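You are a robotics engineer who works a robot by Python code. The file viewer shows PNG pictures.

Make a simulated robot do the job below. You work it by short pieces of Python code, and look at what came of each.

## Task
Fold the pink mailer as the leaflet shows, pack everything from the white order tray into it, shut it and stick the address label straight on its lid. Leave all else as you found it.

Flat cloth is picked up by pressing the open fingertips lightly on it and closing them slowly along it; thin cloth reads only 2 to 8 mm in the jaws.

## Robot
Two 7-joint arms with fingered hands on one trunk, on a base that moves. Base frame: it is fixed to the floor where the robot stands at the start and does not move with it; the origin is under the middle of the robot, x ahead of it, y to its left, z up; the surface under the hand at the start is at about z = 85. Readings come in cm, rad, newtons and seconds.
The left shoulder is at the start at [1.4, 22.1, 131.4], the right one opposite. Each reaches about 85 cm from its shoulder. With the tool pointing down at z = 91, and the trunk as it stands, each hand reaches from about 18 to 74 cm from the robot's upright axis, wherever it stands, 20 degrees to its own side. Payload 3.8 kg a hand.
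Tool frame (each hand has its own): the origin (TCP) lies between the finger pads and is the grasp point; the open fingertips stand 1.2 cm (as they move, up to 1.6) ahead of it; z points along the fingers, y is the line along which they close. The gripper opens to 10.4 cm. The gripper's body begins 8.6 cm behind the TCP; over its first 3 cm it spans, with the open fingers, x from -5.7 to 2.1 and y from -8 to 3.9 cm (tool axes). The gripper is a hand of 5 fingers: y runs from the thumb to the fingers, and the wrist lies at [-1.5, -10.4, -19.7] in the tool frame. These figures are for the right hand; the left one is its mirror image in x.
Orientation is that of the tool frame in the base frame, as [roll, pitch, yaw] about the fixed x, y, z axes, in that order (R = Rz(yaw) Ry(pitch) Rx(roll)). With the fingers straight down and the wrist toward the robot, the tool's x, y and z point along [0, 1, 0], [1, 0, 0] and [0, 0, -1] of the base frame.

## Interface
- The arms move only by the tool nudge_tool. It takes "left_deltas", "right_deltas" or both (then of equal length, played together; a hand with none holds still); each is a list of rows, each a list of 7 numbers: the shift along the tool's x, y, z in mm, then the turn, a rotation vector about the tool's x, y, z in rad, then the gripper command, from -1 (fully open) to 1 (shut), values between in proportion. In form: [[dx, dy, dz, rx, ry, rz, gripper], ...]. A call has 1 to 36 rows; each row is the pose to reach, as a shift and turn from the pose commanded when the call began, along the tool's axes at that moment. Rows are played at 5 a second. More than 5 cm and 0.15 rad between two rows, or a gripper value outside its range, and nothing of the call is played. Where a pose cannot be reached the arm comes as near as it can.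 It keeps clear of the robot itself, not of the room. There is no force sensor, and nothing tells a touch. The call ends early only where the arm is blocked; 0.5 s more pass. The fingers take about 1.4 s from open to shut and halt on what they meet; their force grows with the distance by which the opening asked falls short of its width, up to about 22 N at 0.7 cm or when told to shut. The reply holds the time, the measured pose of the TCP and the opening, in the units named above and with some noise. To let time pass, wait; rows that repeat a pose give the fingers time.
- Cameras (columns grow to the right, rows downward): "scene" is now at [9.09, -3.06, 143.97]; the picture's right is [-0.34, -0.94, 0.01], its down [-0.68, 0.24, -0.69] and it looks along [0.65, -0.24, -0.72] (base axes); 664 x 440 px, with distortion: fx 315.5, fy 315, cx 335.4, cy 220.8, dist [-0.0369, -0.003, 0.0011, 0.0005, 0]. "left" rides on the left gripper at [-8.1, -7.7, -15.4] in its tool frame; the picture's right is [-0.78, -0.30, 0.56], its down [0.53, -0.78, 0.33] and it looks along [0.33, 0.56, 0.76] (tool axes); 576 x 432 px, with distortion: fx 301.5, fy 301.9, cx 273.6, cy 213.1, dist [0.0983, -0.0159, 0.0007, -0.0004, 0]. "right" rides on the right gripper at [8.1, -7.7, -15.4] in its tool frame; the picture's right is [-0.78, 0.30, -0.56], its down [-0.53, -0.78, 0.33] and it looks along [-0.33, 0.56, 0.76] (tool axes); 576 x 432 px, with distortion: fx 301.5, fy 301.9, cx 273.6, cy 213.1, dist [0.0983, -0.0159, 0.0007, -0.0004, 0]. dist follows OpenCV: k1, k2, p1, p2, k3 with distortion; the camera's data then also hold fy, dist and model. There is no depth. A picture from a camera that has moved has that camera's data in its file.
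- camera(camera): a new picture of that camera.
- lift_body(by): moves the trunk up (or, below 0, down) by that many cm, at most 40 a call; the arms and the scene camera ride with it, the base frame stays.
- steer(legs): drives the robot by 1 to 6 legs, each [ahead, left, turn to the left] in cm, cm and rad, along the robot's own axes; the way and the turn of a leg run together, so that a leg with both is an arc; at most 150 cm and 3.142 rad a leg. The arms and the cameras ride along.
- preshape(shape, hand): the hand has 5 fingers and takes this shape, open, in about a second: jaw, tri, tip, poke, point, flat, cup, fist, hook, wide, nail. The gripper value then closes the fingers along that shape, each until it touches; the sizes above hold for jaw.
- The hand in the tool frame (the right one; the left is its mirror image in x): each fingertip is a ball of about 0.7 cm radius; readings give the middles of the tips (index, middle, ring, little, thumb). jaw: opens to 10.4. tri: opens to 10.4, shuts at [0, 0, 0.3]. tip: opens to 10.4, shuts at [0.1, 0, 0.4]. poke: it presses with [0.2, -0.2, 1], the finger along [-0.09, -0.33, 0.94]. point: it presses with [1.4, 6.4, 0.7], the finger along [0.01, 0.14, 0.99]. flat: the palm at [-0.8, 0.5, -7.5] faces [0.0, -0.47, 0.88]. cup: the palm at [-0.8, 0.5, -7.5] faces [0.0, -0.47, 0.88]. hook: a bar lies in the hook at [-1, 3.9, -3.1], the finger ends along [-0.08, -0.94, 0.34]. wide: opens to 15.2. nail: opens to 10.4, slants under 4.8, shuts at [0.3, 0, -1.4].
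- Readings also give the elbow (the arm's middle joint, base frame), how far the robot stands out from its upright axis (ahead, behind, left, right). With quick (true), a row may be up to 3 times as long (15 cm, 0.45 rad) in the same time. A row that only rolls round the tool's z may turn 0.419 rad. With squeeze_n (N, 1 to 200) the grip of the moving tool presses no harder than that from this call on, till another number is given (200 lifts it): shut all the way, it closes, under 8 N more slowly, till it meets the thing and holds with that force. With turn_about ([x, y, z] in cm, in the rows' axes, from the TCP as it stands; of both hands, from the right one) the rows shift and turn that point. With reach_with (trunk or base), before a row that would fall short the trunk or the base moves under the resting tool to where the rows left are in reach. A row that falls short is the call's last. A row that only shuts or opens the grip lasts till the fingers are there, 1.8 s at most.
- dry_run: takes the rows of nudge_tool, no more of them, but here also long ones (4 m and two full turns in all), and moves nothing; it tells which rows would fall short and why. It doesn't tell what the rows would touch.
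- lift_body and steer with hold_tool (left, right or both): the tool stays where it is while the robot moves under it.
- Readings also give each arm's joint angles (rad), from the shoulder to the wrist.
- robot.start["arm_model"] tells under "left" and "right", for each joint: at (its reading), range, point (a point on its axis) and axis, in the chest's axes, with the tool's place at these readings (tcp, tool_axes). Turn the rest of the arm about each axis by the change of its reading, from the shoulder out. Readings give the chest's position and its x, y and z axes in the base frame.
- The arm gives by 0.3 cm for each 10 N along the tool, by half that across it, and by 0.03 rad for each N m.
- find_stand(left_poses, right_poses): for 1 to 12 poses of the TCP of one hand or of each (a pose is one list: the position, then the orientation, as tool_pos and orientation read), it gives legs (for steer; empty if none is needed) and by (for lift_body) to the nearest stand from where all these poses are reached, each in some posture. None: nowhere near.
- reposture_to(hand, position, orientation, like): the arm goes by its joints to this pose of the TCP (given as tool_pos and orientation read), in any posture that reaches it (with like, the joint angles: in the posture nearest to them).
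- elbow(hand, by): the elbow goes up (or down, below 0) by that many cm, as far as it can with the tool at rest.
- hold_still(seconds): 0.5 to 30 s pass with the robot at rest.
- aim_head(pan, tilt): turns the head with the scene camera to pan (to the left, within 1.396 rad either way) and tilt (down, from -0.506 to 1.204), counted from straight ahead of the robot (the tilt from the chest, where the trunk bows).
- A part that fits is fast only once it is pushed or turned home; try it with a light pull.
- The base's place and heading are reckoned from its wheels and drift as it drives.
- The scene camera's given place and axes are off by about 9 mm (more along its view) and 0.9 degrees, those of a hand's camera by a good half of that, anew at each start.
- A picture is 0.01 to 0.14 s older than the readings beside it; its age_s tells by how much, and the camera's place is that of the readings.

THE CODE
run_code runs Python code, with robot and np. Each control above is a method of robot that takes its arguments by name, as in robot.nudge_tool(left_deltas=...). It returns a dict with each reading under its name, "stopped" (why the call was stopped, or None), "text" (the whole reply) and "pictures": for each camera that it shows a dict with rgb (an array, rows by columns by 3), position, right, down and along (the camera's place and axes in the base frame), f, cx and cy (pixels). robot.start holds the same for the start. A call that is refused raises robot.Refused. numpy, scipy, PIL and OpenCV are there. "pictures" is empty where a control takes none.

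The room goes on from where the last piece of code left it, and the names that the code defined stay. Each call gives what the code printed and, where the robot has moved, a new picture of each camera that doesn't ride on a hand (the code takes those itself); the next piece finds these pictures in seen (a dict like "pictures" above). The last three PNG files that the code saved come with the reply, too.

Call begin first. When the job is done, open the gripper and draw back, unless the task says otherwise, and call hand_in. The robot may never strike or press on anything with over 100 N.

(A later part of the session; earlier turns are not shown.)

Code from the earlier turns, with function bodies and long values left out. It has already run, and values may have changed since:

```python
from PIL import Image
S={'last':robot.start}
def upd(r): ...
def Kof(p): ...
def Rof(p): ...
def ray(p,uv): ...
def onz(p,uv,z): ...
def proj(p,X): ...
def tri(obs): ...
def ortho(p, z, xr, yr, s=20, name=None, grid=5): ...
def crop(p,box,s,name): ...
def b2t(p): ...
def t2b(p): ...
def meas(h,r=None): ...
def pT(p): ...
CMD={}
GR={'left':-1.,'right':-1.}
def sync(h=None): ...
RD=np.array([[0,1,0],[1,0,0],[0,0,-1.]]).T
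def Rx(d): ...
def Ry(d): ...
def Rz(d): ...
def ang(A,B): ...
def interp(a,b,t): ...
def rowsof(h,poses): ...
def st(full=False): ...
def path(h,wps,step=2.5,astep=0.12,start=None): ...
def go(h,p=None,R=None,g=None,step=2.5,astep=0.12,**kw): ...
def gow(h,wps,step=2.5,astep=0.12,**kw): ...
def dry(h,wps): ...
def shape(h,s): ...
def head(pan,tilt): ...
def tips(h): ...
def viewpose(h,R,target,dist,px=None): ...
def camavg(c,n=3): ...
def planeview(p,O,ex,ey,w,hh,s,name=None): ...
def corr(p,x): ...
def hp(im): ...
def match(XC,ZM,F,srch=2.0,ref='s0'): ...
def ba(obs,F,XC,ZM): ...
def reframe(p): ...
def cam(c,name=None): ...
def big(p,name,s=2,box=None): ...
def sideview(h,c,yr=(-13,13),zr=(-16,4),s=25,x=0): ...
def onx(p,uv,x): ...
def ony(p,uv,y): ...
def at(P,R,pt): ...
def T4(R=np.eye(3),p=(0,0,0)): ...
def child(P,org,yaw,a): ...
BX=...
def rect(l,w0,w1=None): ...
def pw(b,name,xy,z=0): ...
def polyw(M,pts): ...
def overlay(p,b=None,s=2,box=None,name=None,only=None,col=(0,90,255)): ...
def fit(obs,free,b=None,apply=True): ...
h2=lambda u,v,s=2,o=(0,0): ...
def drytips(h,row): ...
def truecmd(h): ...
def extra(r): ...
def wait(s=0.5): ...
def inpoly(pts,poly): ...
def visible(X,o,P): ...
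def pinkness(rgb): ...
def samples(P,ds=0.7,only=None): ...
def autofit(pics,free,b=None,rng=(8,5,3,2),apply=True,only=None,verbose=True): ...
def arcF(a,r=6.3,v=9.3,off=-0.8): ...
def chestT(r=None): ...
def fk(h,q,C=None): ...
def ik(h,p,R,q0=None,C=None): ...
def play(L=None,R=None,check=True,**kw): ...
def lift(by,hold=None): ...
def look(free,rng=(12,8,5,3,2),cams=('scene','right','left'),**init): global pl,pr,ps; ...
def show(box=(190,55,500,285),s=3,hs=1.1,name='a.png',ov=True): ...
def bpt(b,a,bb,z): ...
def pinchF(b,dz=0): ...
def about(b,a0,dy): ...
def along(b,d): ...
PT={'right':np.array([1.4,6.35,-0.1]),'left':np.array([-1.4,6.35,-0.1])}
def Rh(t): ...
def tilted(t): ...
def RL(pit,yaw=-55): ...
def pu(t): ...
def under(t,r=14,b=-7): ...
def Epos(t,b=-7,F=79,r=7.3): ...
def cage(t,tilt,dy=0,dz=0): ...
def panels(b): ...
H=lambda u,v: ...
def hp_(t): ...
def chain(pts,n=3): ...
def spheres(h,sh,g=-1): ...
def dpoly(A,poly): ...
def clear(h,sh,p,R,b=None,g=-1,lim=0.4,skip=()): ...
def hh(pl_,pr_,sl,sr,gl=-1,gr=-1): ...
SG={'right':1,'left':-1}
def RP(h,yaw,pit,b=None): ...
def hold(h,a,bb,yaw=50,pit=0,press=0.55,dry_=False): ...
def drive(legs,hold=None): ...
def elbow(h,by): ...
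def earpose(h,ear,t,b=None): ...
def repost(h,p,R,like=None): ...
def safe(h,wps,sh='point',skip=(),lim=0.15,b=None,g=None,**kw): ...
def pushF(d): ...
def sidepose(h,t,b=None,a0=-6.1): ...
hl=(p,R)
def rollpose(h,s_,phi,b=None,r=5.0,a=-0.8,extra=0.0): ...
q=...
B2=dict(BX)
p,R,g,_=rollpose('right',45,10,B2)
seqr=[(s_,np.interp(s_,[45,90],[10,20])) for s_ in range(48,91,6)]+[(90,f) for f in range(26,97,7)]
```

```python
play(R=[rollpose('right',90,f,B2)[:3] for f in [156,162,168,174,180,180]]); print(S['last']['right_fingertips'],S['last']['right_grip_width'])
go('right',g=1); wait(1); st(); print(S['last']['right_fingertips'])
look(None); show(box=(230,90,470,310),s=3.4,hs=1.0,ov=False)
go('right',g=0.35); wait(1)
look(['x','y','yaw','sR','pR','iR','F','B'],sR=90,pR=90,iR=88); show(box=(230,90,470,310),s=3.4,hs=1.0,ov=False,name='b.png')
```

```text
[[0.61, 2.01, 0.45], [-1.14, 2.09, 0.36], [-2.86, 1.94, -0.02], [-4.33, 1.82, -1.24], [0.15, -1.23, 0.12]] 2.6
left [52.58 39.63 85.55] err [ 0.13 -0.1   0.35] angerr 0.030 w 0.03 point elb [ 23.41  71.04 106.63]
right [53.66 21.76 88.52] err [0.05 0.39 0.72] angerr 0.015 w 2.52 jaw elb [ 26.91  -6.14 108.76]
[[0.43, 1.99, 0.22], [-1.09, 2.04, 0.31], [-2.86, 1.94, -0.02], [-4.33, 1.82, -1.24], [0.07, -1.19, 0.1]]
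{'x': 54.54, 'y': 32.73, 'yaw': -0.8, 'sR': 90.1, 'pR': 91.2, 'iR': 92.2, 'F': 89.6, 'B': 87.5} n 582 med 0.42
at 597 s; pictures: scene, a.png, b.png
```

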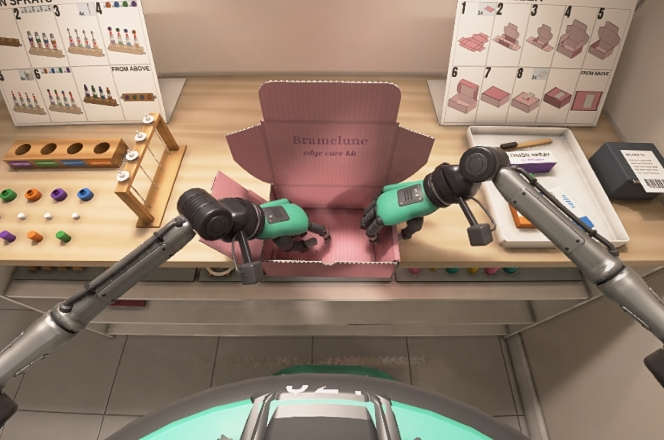

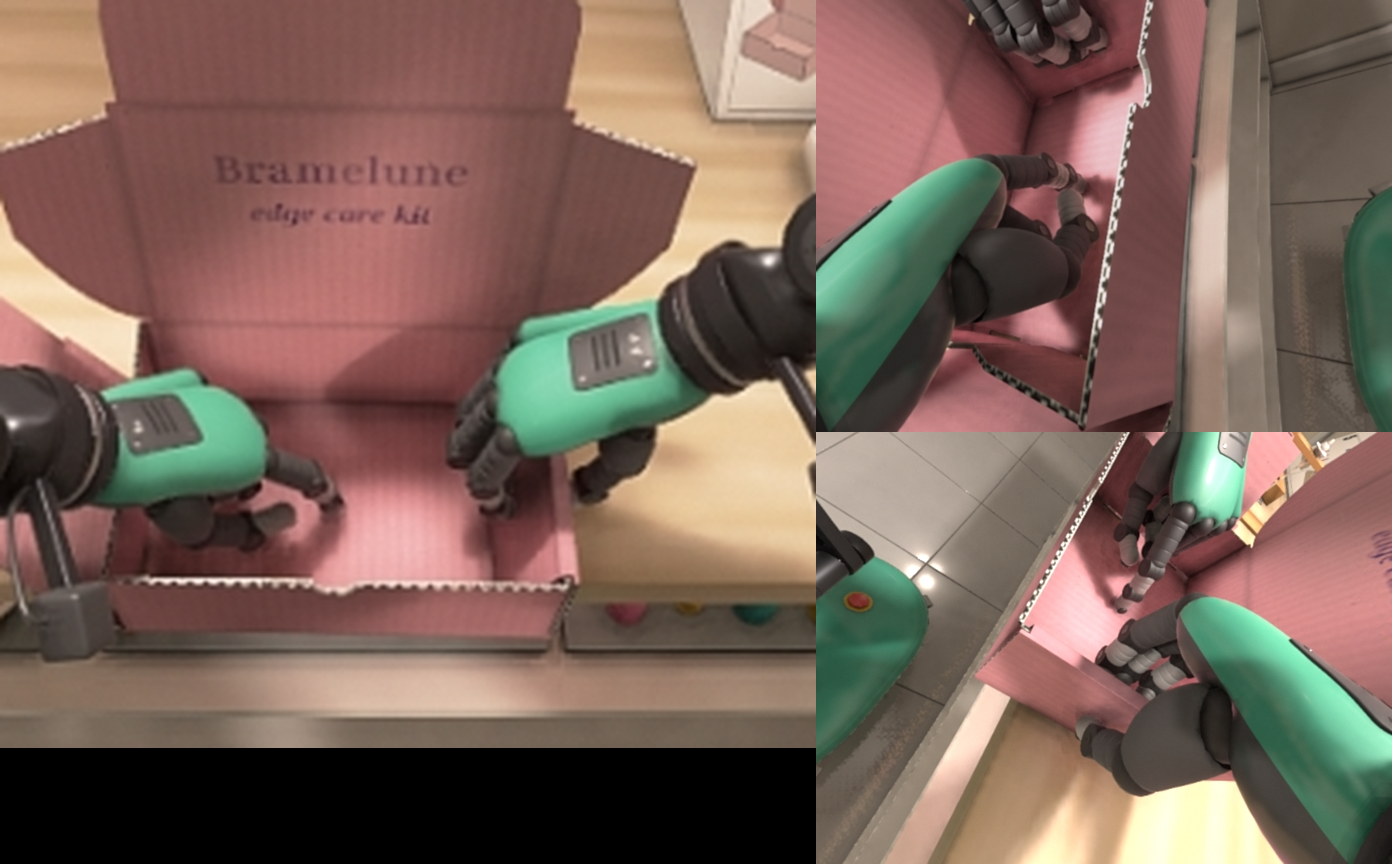

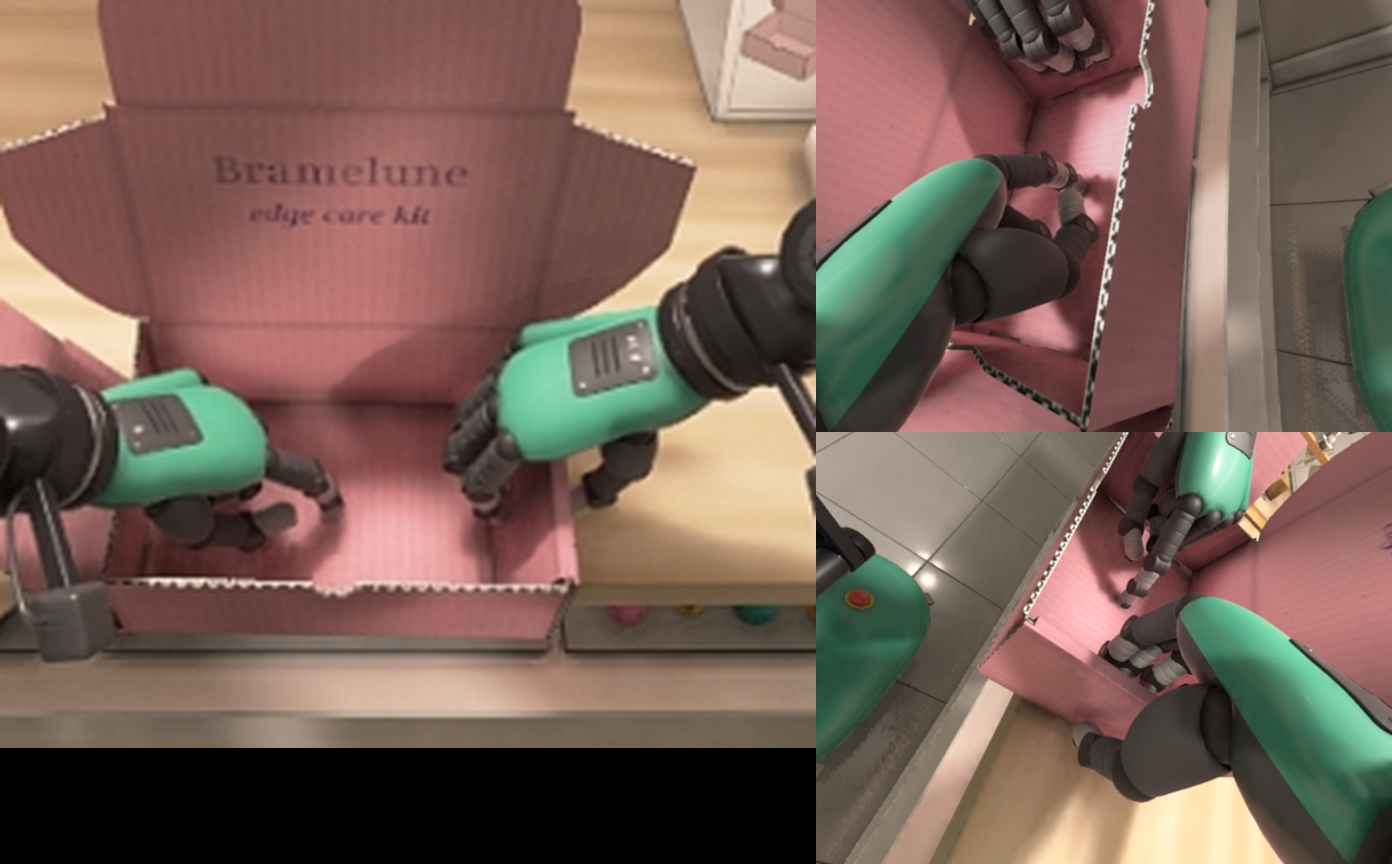

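```python
st(); print(S['last']['right_fingertips'])
Mi=np.linalg.inv(panels(BX)['base'][0]); print((np.c_[tips('right'),np.ones(5)]@Mi.T)[:,:3])
pl=camavg('left'); ps=camavg('scene')
b={**BX,'pR':90,'iR':72}
a1=overlay(pl,b,s=4,box=(170,0,370,150),only=['iR','slotR0','slotR1','base']); a2=overlay(pl,b,s=4,box=(170,0,370,150),only=[])
a3=overlay(ps,b,s=6,box=(330,190,430,290),only=['iR','slotR0','slotR1','pR'])
Image.fromarray(np.hstack([a2,a3])).save('a.png'); Image.fromarray(a1).save('b.png')
```

```text
left [52.69 39.61 85.55] err [ 0.25 -0.12  0.35] angerr 0.030 w 9.59 point elb [ 23.41  71.04 106.63]
right [53.65 21.75 88.08] err [0.03 0.38 0.28] angerr 0.007 w 3.52 jaw elb [ 27.09  -6.05 108.88]
[[0.58, 2.48, 0.33], [-1.0, 2.45, 0.28], [-2.83, 2.49, 0.03], [-4.32, 2.16, -1.21], [0.07, -1.51, 0.09]]
[[ -1.31  -8.51   2.62]
 [  0.27  -8.54   2.67]
 [  2.1   -8.51   2.92]
 [  3.59  -8.85   4.15]
 [ -0.82 -12.5    2.83]]
at 597 s; pictures: a.png, b.png
```

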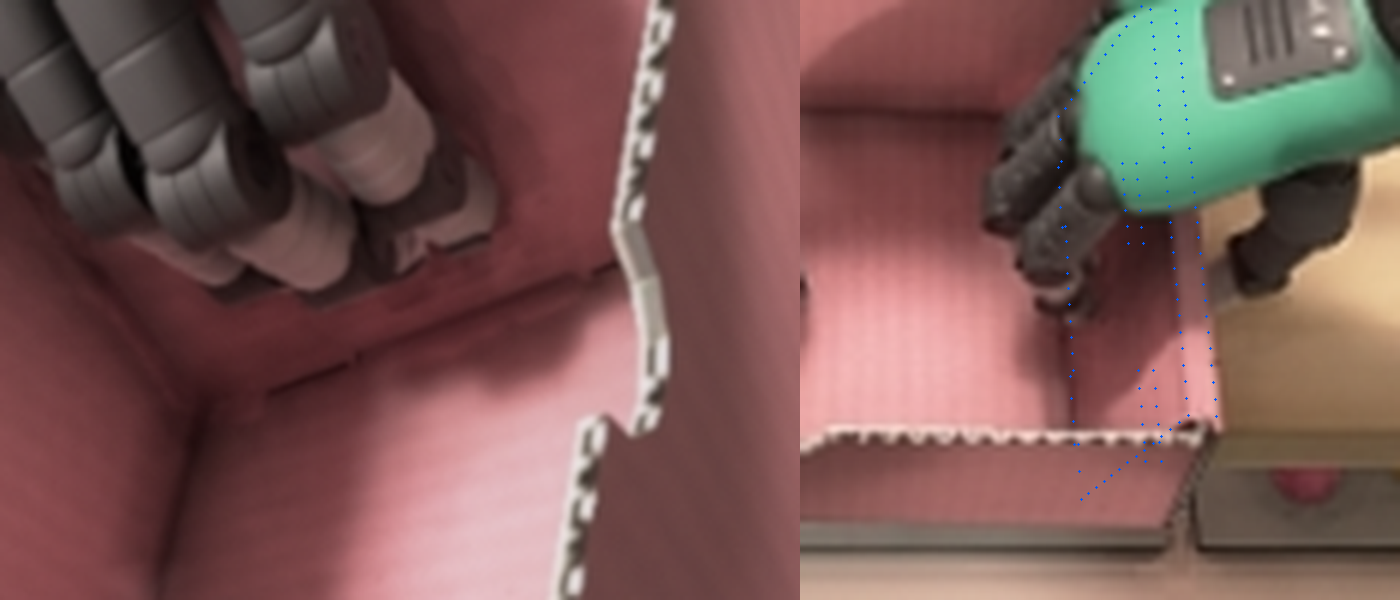

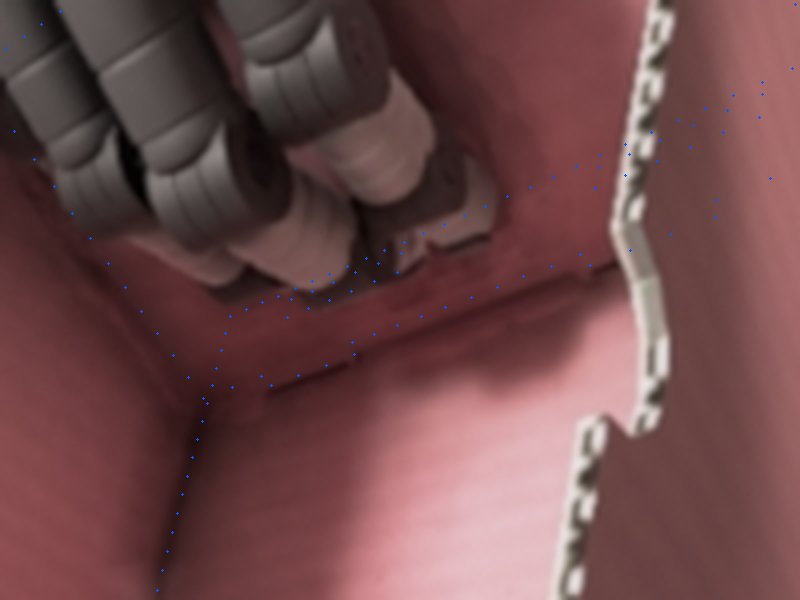

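```python
def pinchside(h,g,z,a=-0.8,pit=0):
    o=max(1.1,(6.5-5.3*g)/2); R=RP(h,90,pit)
    return at(bpt(BX,a,-SG[h]*12.55,z),R,(0,-o,0.3)),R,g
go('right',*pinchside('right',0.22,2.5)); wait()
play(R=[pinchside('right',g,z) for g,z in [(0.3,2.5),(0.4,2.5),(0.4,2.55),(0.5,2.65),(0.5,2.75),(0.6,2.85),(0.6,2.95),(0.7,3.05),(0.7,3.1),(0.8,3.15),(0.8,3.2),(0.9,3.2),(1,3.2),(1,3.2)]]); wait(1); st()
print(S['last']['right_fingertips']); Mi=np.linalg.inv(panels(BX)['base'][0]); print((np.c_[tips('right'),np.ones(5)]@Mi.T)[:,:3])
def footview(name='a.png'):
    global pl,ps
    pl=camavg('left',2); ps=camavg('scene',2)
    Image.fromarray(np.hstack([overlay(pl,s=4,box=(170,0,370,150),only=[]),overlay(ps,s=6,box=(330,190,430,290),only=['slotR0','slotR1'])])).save(name)
footview()
```

```text
left [52.7  39.52 85.66] err [ 0.26 -0.2   0.46] angerr 0.037 w 9.6 point elb [ 23.66  71.4  106.67]
right [53.63 21.21 88.45] err [ 0.05 -0.08 -0.2 ] angerr 0.004 w 1.0 jaw elb [ 26.9   -6.54 108.89]
[[0.71, 1.06, 0.29], [-1.07, 1.09, 0.42], [-2.66, 1.15, -0.15], [-4.16, 1.07, -1.33], [0.09, -0.83, 0.14]]
[[ -1.46 -10.47   3.01]
 [  0.32 -10.44   2.87]
 [  1.91 -10.38   3.44]
 [  3.42 -10.46   4.61]
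 [ -0.84 -12.36   3.16]]
at 602 s; pictures: scene, a.png
```

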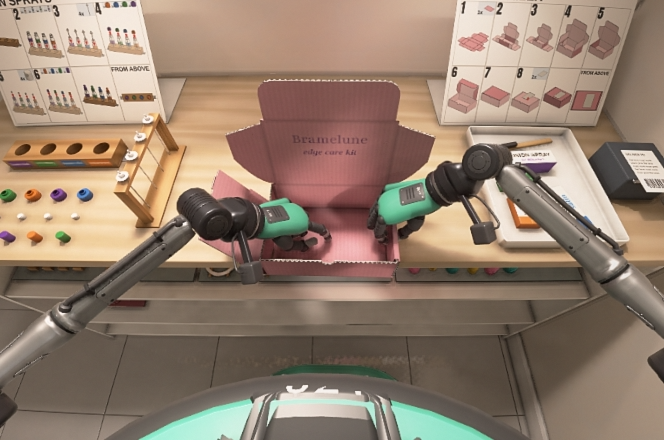

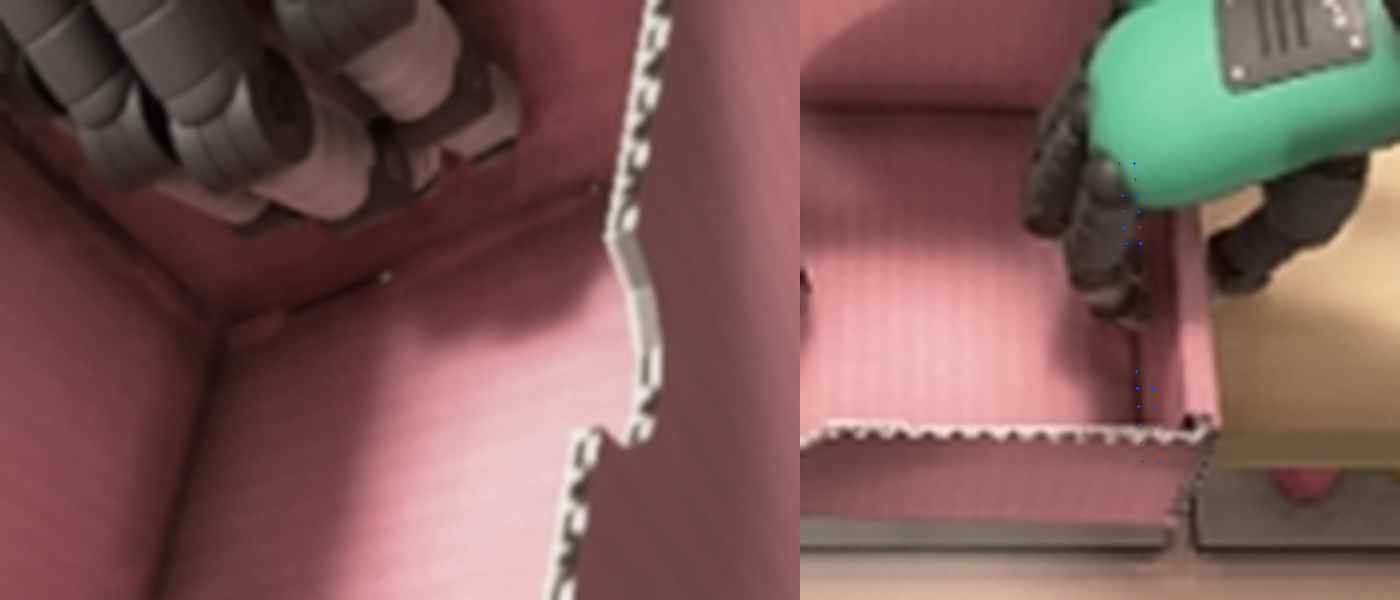

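```python
go('right',CMD['right'][0]+[0,0,-0.6],step=0.2); st()
go('right',g=0.1); wait(1.5); print(S['last']['right_fingertips']); footview()
look(['x','y','yaw','sR','pR','iR','F','B'],sR=90,pR=90,iR=90)
```

```text
left [52.75 39.48 85.73] err [ 0.31 -0.25  0.53] angerr 0.031 w 0.0 point elb [ 23.66  71.4  106.67]
right [53.47 21.35 88.23] err [-0.11  0.06  0.18] angerr 0.002 w 0.99 jaw elb [ 26.78  -6.18 108.98]
[[0.59, 3.01, 0.51], [-1.08, 3.02, 0.45], [-2.78, 3.05, 0.02], [-4.37, 3.21, -1.25], [-0.08, -3.04, 0.29]]
{'x': 54.55, 'y': 32.66, 'yaw': -1.3, 'sR': 90.4, 'pR': 76.3, 'iR': 111.2, 'F': 89.7, 'B': 87.3} n 607 med 0.51
at 607 s; pictures: scene, a.png
```

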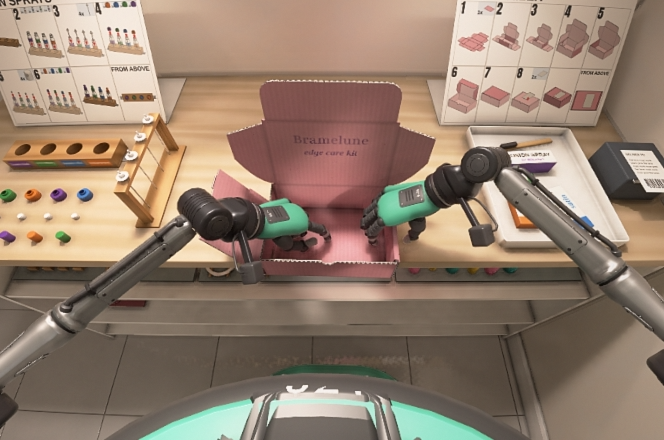

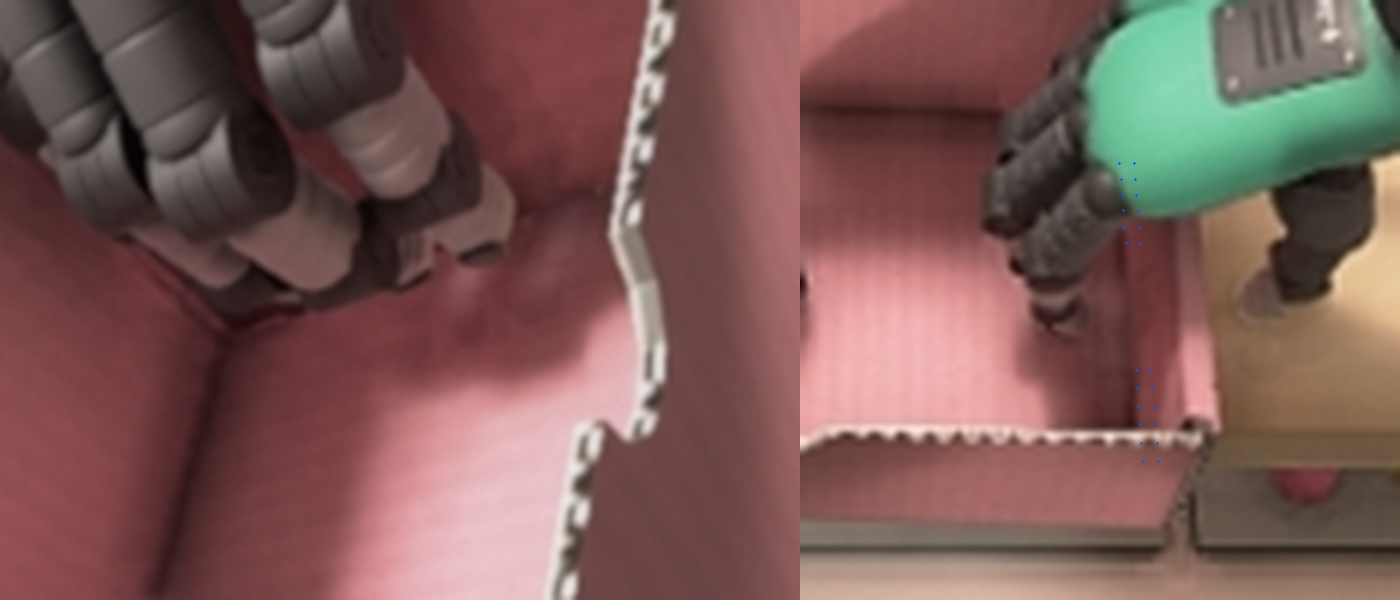

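```python
BX.update(sR=90,pR=85,iR=97,eFR=90,eBR=90)
gow('right',[(CMD['right'][0]+[0,0,7],),((50,12,101),RP('right',60,0))]); shape('right','point'); wait(1)
safe('left',[(hl[0]+[0,0,3],),(hl[0]+[-1,-1,15],),((51,58,104),RP('left',80,10))],skip=[('tip','base'),('tip','table')]); shape('left','jaw'); wait(1); go('left',g=-0.12)
look(['x','y','yaw','sL','pL','F','B','eFL','eBL'])
hr=hold('right',0,-0.6,yaw=58,press=0.6)
BX.update(pL=4,iL=4); B2=dict(BX)
for s_,phi in [(45,8),(70,15),(90,20),(90,80),(90,120),(90,150)]:
    p,R,g,b=rollpose('left',s_,phi,B2); print(s_,phi,p,round(g,2),clear('left','jaw',p,R,b,g=g,lim=1.0,skip=[('tip','iL'),('fingers','iL')]),round(hh((p,R),hr,'jaw','point',g),1))
show(box=(170,30,510,310),s=2.4,hs=0.8)
```

```text
{'x': 54.6, 'y': 32.84, 'yaw': -1.4, 'sL': 59.0, 'pL': -3.5, 'F': 87.7, 'B': 88.3, 'eFL': 92.3, 'eBL': 90.7} n 1398 med 0.55
45 8 [54.41 57.39 93.54] -0.11 {'index/iL': -0.5} 21.6
70 15 [54.27 51.96 96.82] -0.11 {'index/iL': 0.5} 17.4
90 20 [54.15 46.96 97.32] -0.11 {'index/iL': 1.0} 13.2
90 80 [54.05 42.76 93.83] -0.11 {'thumbtip/sL': 0.6, 'thumbtip/pL': 0.6} 7.9
90 120 [54.04 42.37 91.17] 0.03 {'thumbtip/eFL': 0.7, 'thumbtip/sL': 0.1, 'thumb/sL': 0.5, 'thumb/pL': 0.5} 6.4
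90 150 [54.05 43.05 89.25] 0.31 {'thumbtip/eFL': 0.6, 'thumbtip/sL': 0.1, 'thumb/eFL': 0.9, 'thumb/sL': 0.4, 'thumb/pL': 0.6, 'index/iL': 0.8} 6.5
at 622 s; pictures: scene, a.png
```

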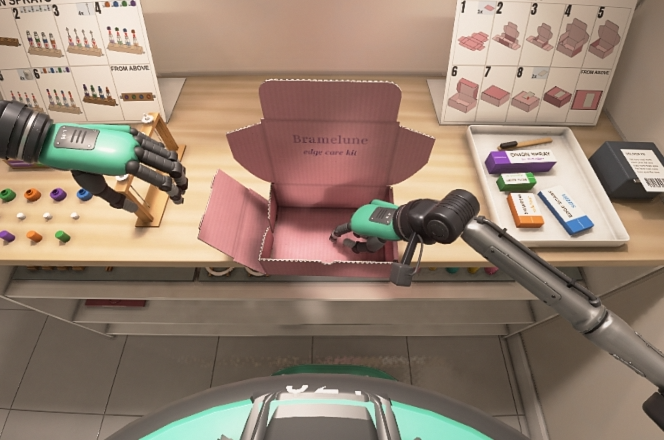

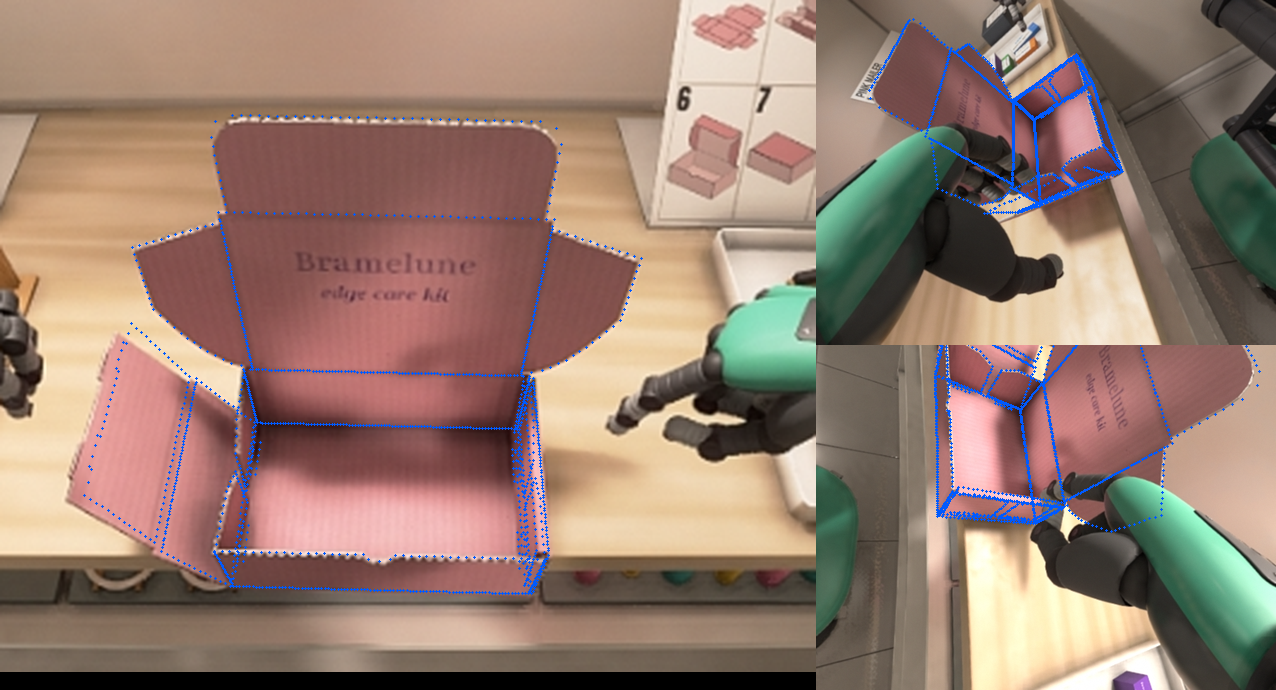

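```python
BX.update(sL=54,pL=2,iL=2,x=54.55,y=32.75,yaw=-1.3); B2=dict(BX)
p,R,g,_=rollpose('left',42,6,B2)
safe('left',[(p+[0,3,4],R,g),(p+[0,1,0],R,g)],'jaw')
seqr=[(s_,np.interp(s_,[42,90],[6,20])) for s_ in range(42,91,6)]+[(90,f) for f in range(26,97,7)]
play(L=[rollpose('left',s_,f,B2)[:3] for s_,f in seqr]); st()
look(['x','y','yaw','sL','pL','iL','F','B'],sL=90,pL=60,iL=30); show(box=(190,90,430,310),s=3.4,hs=1.0)
```

```text
left [54.03 42.33 92.81] err [0.07 0.09 0.15] angerr 0.002 w 5.65 jaw elb [ 25.75  71.03 106.91]
right [52.33 26.27 85.51] err [0.08 0.11 0.31] angerr 0.019 w 0.0 point elb [ 23.46  -5.74 106.92]
{'x': 54.54, 'y': 32.76, 'yaw': -1.3, 'sL': 88.9, 'pL': 62.2, 'iL': 30.8, 'F': 89.7, 'B': 87.8} n 548 med 0.41
at 629 s; pictures: scene, a.png
```

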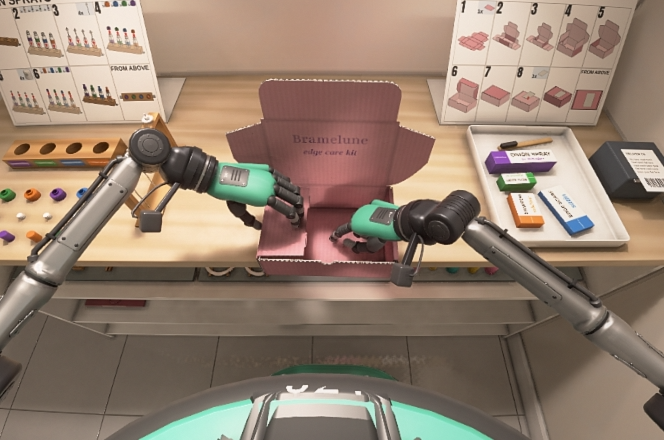

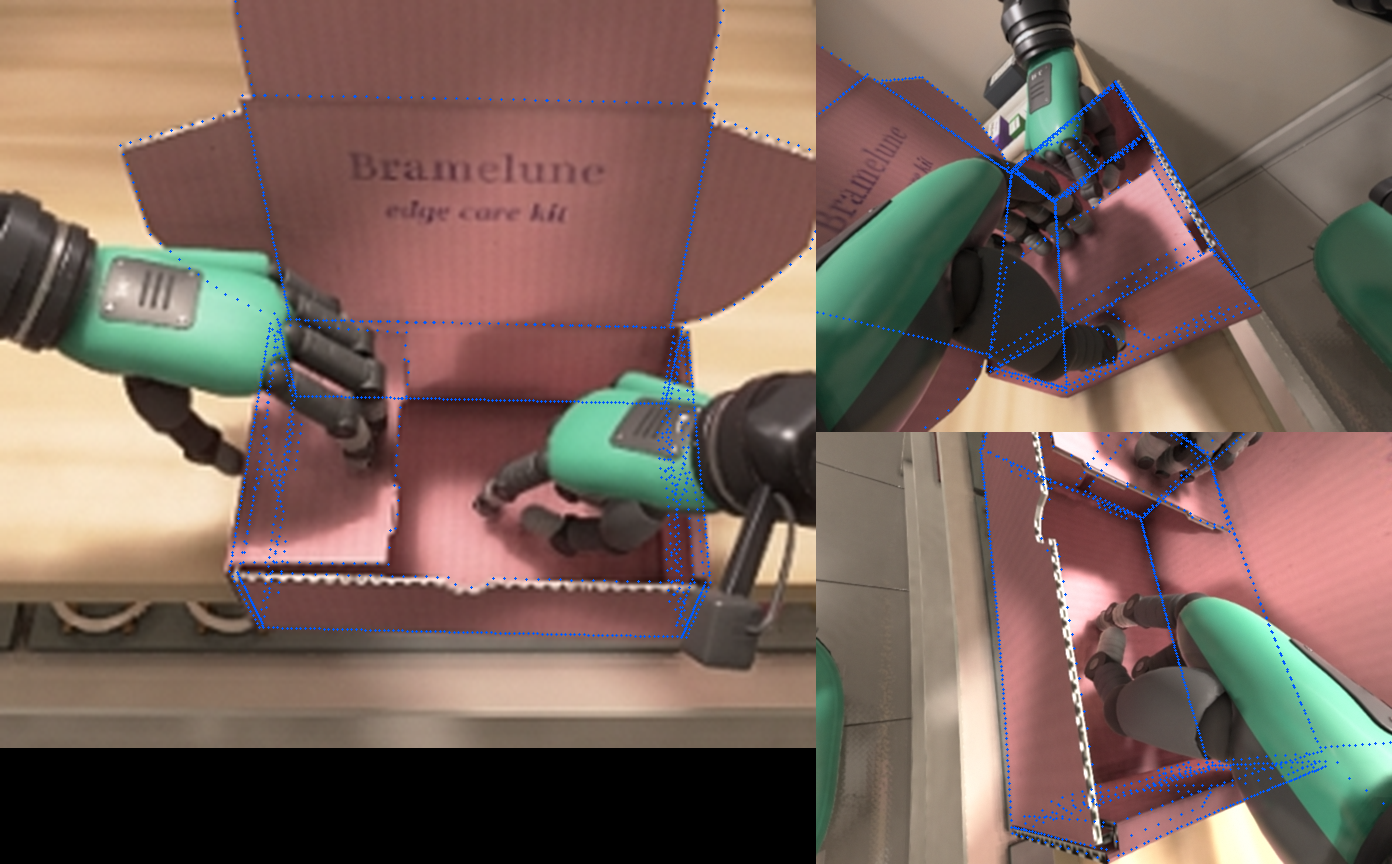

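```python
play(L=[rollpose('left',90,f,B2)[:3] for f in [103,110,117,124,131,138,144,150,155,155]]); st()
go('left',*pinchside('left',GR['left'],2.6)); wait()
play(L=[pinchside('left',g,z) for g,z in [(GR['left'],2.6),(0.5,2.65),(0.5,2.75),(0.6,2.85),(0.6,2.95),(0.7,3.05),(0.7,3.1),(0.8,3.15),(0.8,3.2),(0.9,3.2),(1,3.2),(1,3.2)]]); wait(1); st()
Mi=np.linalg.inv(panels(BX)['base'][0]); print((np.c_[tips('left'),np.ones(5)]@Mi.T)[:,:3])
if S['last']['left_grip_width']<1.4:
    go('left',CMD['left'][0]+[0,0,-0.6],step=0.2); go('left',g=0.1); wait(1.5)
pr=camavg('right',2); ps=camavg('scene',2)
Image.fromarray(np.hstack([overlay(pr,s=4,box=(180,0,380,150),only=[]),overlay(ps,s=6,box=(230,190,330,290),only=['slotL0','slotL1'])])).save('a.png')
```

```text
left [54.02 43.4  89.15] err [0.03 0.26 0.24] angerr 0.008 w 3.36 jaw elb [ 28.54  70.63 107.68]
right [52.39 26.2  85.68] err [0.14 0.03 0.48] angerr 0.019 w 9.58 point elb [ 23.46  -5.74 106.92]
left [54.05 44.31 88.66] err [0.06 0.08 0.01] angerr 0.005 w 1.67 jaw elb [ 26.89  71.19 107.87]
right [52.42 26.4  85.83] err [0.17 0.24 0.63] angerr 0.029 w 9.57 point elb [ 23.46  -5.74 106.92]
[[-1.35 10.08  3.28]
 [ 0.29 10.13  3.26]
 [ 1.98 10.12  3.62]
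 [ 3.45 10.06  4.76]
 [-0.79 12.91  3.33]]
at 637 s; pictures: scene, a.png
```

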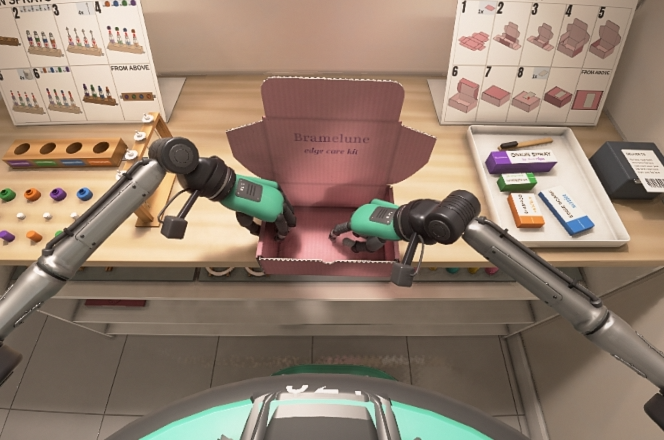

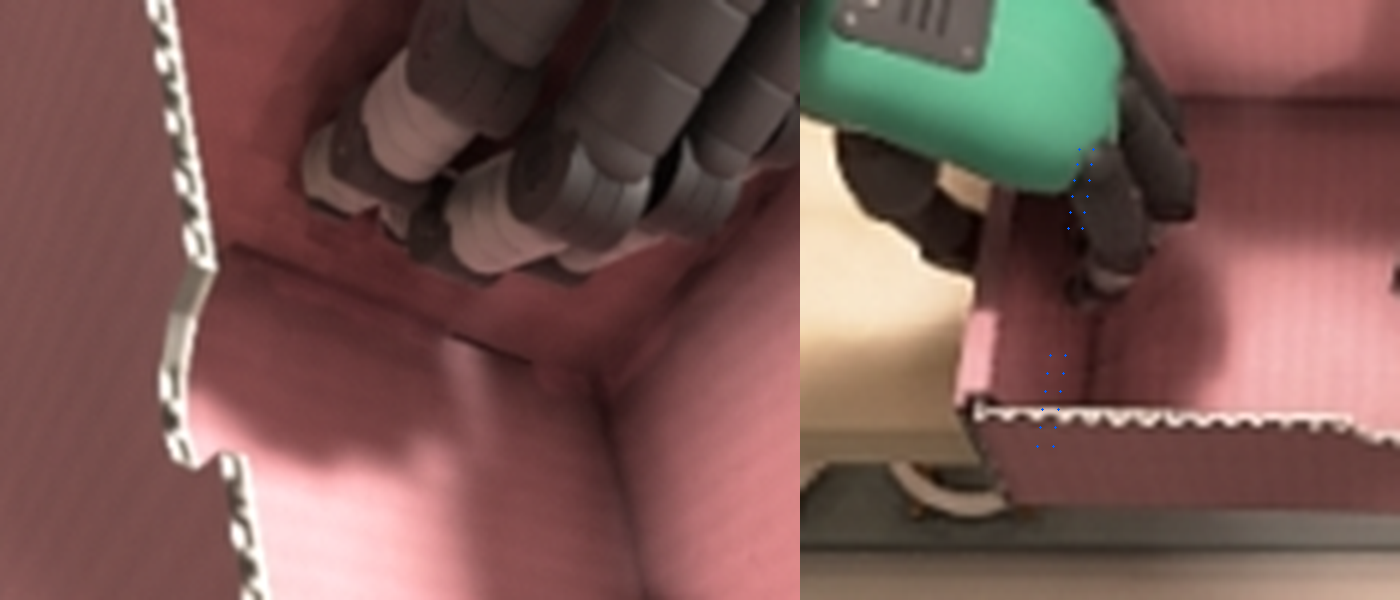

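```python
T_=CMD['left'][0]+CMD['left'][1]@np.array([0,-1.3,0.3])
for pit in [3,6,9,12]:
    R=RP('left',90,pit); go('left',at(T_+[0,0,-0.15],R,(0,-1.3,0.3)),R); print(pit,S['last']['left_grip_width'],(np.c_[tips('left'),np.ones(5)]@Mi.T)[[0,1,4],1:3].ravel())
    if S['last']['left_grip_width']<1.15: break
st()
def footL():
    global pr,ps
    pr=camavg('right',2); ps=camavg('scene',2)
    Image.fromarray(np.hstack([overlay(pr,s=4,box=(180,0,380,150),only=[]),overlay(ps,s=6,box=(230,190,330,290),only=['slotL0','slotL1'])])).save('a.png')
footL()
```

```text
3 0.8 [10.75  3.18 10.7   3.28 12.6   3.22]
left [54.09 44.35 88.61] err [0.1  0.11 0.04] angerr 0.008 w 0.8 jaw elb [ 26.54  71.46 107.85]
right [52.51 26.34 85.81] err [0.25 0.17 0.61] angerr 0.031 w 9.57 point elb [ 23.25  -6.01 106.94]
at 639 s; pictures: scene, a.png
```

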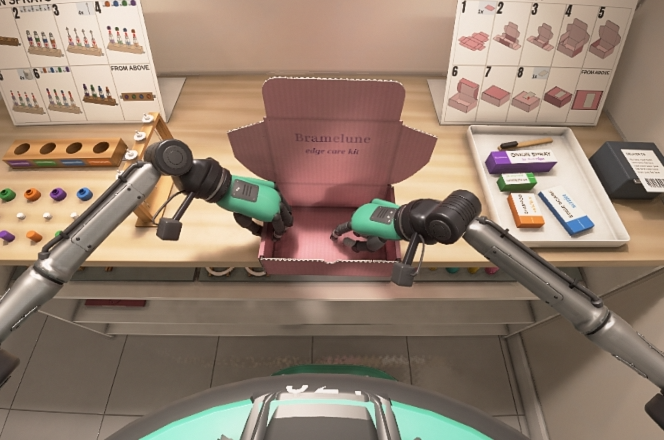

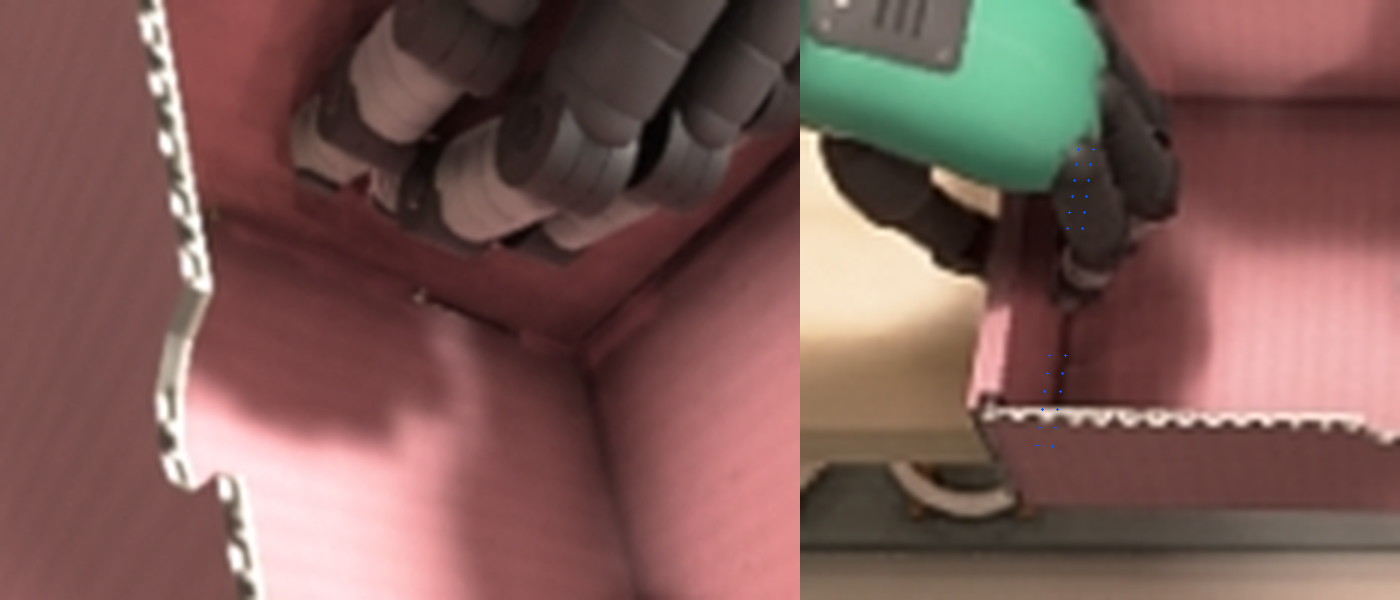

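```python
go('left',CMD['left'][0]+[0,0,-0.65],step=0.2); st(); go('left',g=0.1); wait(1.5)
gow('left',[(CMD['left'][0]+[0,0,7],),((50,54,102),RP('left',60,0))])
gow('right',[(hr[0]+[0,0,3],),(hr[0]+[-1,-1,12],),((52,12,101),)])
BX.update(sL=90,pL=85,iL=97,eFL=90,eBL=90); wait(3)
look(['x','y','yaw','F','B','lid']); pr=camavg('right'); pl=camavg('left'); show(box=(210,60,460,300),s=3.4,hs=1.0,ov=False)
```

```text
left [54.19 44.47 88.12] err [0.19 0.22 0.2 ] angerr 0.005 w 0.65 jaw elb [ 26.96  71.35 107.69]
right [52.48 26.28 85.59] err [0.23 0.11 0.39] angerr 0.023 w 9.57 point elb [ 23.48  -5.71 106.9 ]
{'x': 54.8, 'y': 32.68, 'yaw': -1.2, 'F': 86.6, 'B': 86.6, 'lid': 2.2} n 1133 med 0.49
at 653 s; pictures: scene, a.png
```

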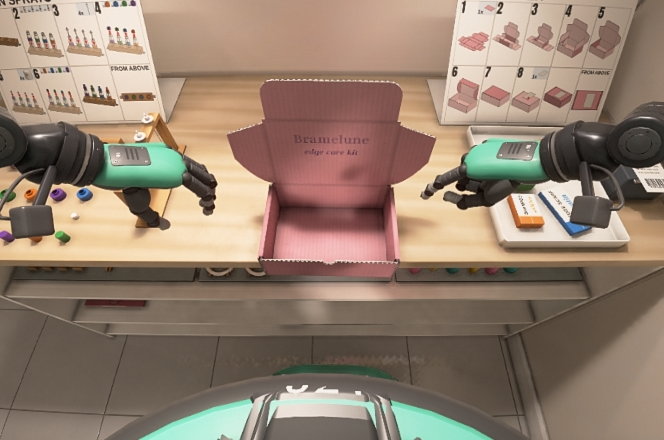

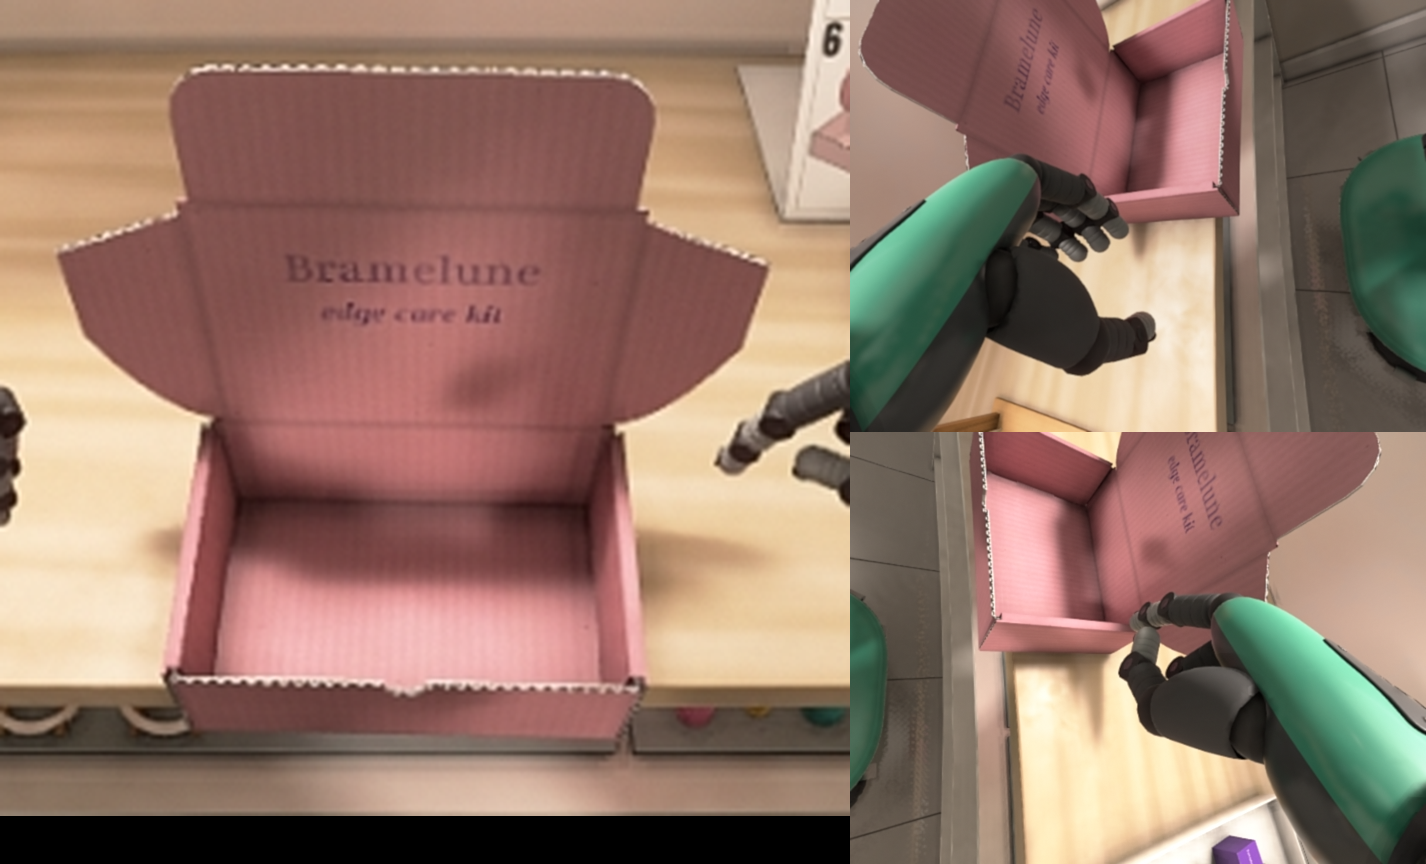

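```python
BX.update(F=88,B=88,lid=0)
p=pw(BX,'F',(5.3,-1.0)); R=Rz(BX['yaw']-4)@RD
safe('left',[((49,42,101),RP('left',25,0),0.),(p+[0,0,5],R),(p,R)],'jaw'); go('left',g=1); wait()
go('left',p+[3.6,-0.3,0],Rz(1.2)@R,step=0.6)
go('left',g=0.2); wait(); gow('left',[(CMD['left'][0]+[0,0,4],),((52,46,102),RP('left',45,0))]); shape('left','point'); wait(1)
look(['x','y','yaw','F','B'],x=58.4,y=32.4,yaw=0)
def wingpose(h,t,b=None):
    k='wL' if h=='left' else 'wR'; b=dict(b or BX); b[k]=t
    yaw=np.interp(t,[0,45,90,140],[78,70,50,20]); pit=np.interp(t,[0,90,140],[25,20,12])
    R=RP(h,yaw,pit,b); return at(pw(b,k,(5.5,SG[h]*7.0),-0.8),R,PT[h]),R,b
hl=hold('left',0.5,1.0,yaw=58,dry_=True); q=None
for t in [-15,0,30,60,90,120,145]:
    p,R,b=wingpose('right',t); q,e=ik('right',p,R,q); print(t,p+R@PT['right'],clear('right','point',p,R,b,lim=0.8,skip=[('tip','wR')]),q[3:6],round(e,2),round(hh(hl,(p,R),'point','point'),1))
```

```text
{'x': 58.29, 'y': 33.25, 'yaw': 5.5, 'F': 86.3, 'B': 87.5} n 855 med 0.52
hold clearance {'fingers/iL': 0.2}
-15 [70.3  18.46 99.39] {'index/wR': -0.4} [ 0.77  1.61 -1.54] 0.0 21.2
0 [68.95 17.93 99.45] {'index/wR': -0.1} [ 0.88  1.63 -1.54] 0.0 20.9
30 [66.08 17.99 99.58] {'index/wR': 0.2} [ 1.25  1.62 -1.44] 0.0 19.7
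60 [63.62 19.48 99.68] {'index/wR': 0.4} [ 1.61  1.53 -1.27] 0.0 17.8
90 [62.23 22.   99.73] {'index/wR': 0.5} [ 1.92  1.26 -1.09] 0.0 15.3
120 [62.29 24.88 99.71] {'index/wR': 0.5} [ 2.17  0.68 -1.13] 0.0 13.0
145 [63.45 26.99 99.65] {'index/wR': 0.5} [ 2.21  0.28 -1.24] 0.0 11.8
at 670 s; pictures: scene
```

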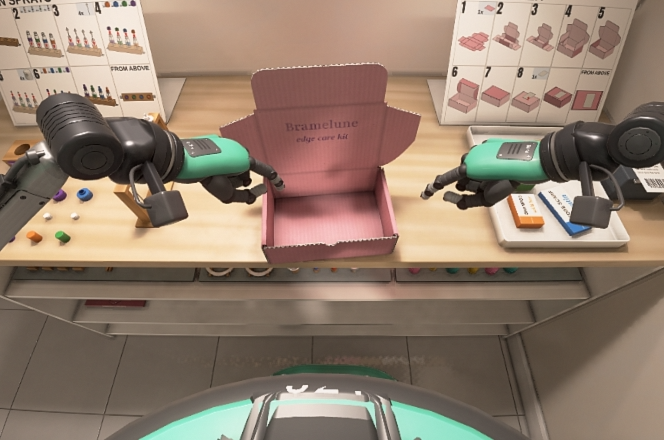

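```python
look(['x','y','yaw','B','lid'])
hl=hold('left',0.8,-0.5,yaw=58,press=0.65)
p,R,_=wingpose('right',-17)
safe('right',[(p+[-4,-7,3],R),(p+[0,-3,1],R),(p,R)])
B2=dict(BX)
play(R=[(*wingpose('right',t,B2)[:2],-1.) for t in range(-12,73,4)]); st()
look(['x','y','yaw','lid','wR'],wR=62,lid=5); show(box=(190,30,530,310),s=2.4,hs=0.8)
```

```text
{'x': 58.29, 'y': 33.25, 'yaw': 5.5, 'B': 86.3, 'lid': 2.8} n 881 med 0.50
left [56.54 38.53 85.64] err [ 0.16 -0.19  0.49] angerr 0.020 w 9.62 point elb [ 26.07  69.19 106.1 ]
right [61.46 14.41 97.29] err [-0.03 -0.07  0.1 ] angerr 0.006 w 0.0 point elb [ 23.22  -9.34 110.16]
{'x': 58.05, 'y': 33.15, 'yaw': 5.6, 'lid': 15.3, 'wR': 54.3} n 628 med 0.60
at 682 s; pictures: scene, a.png
```

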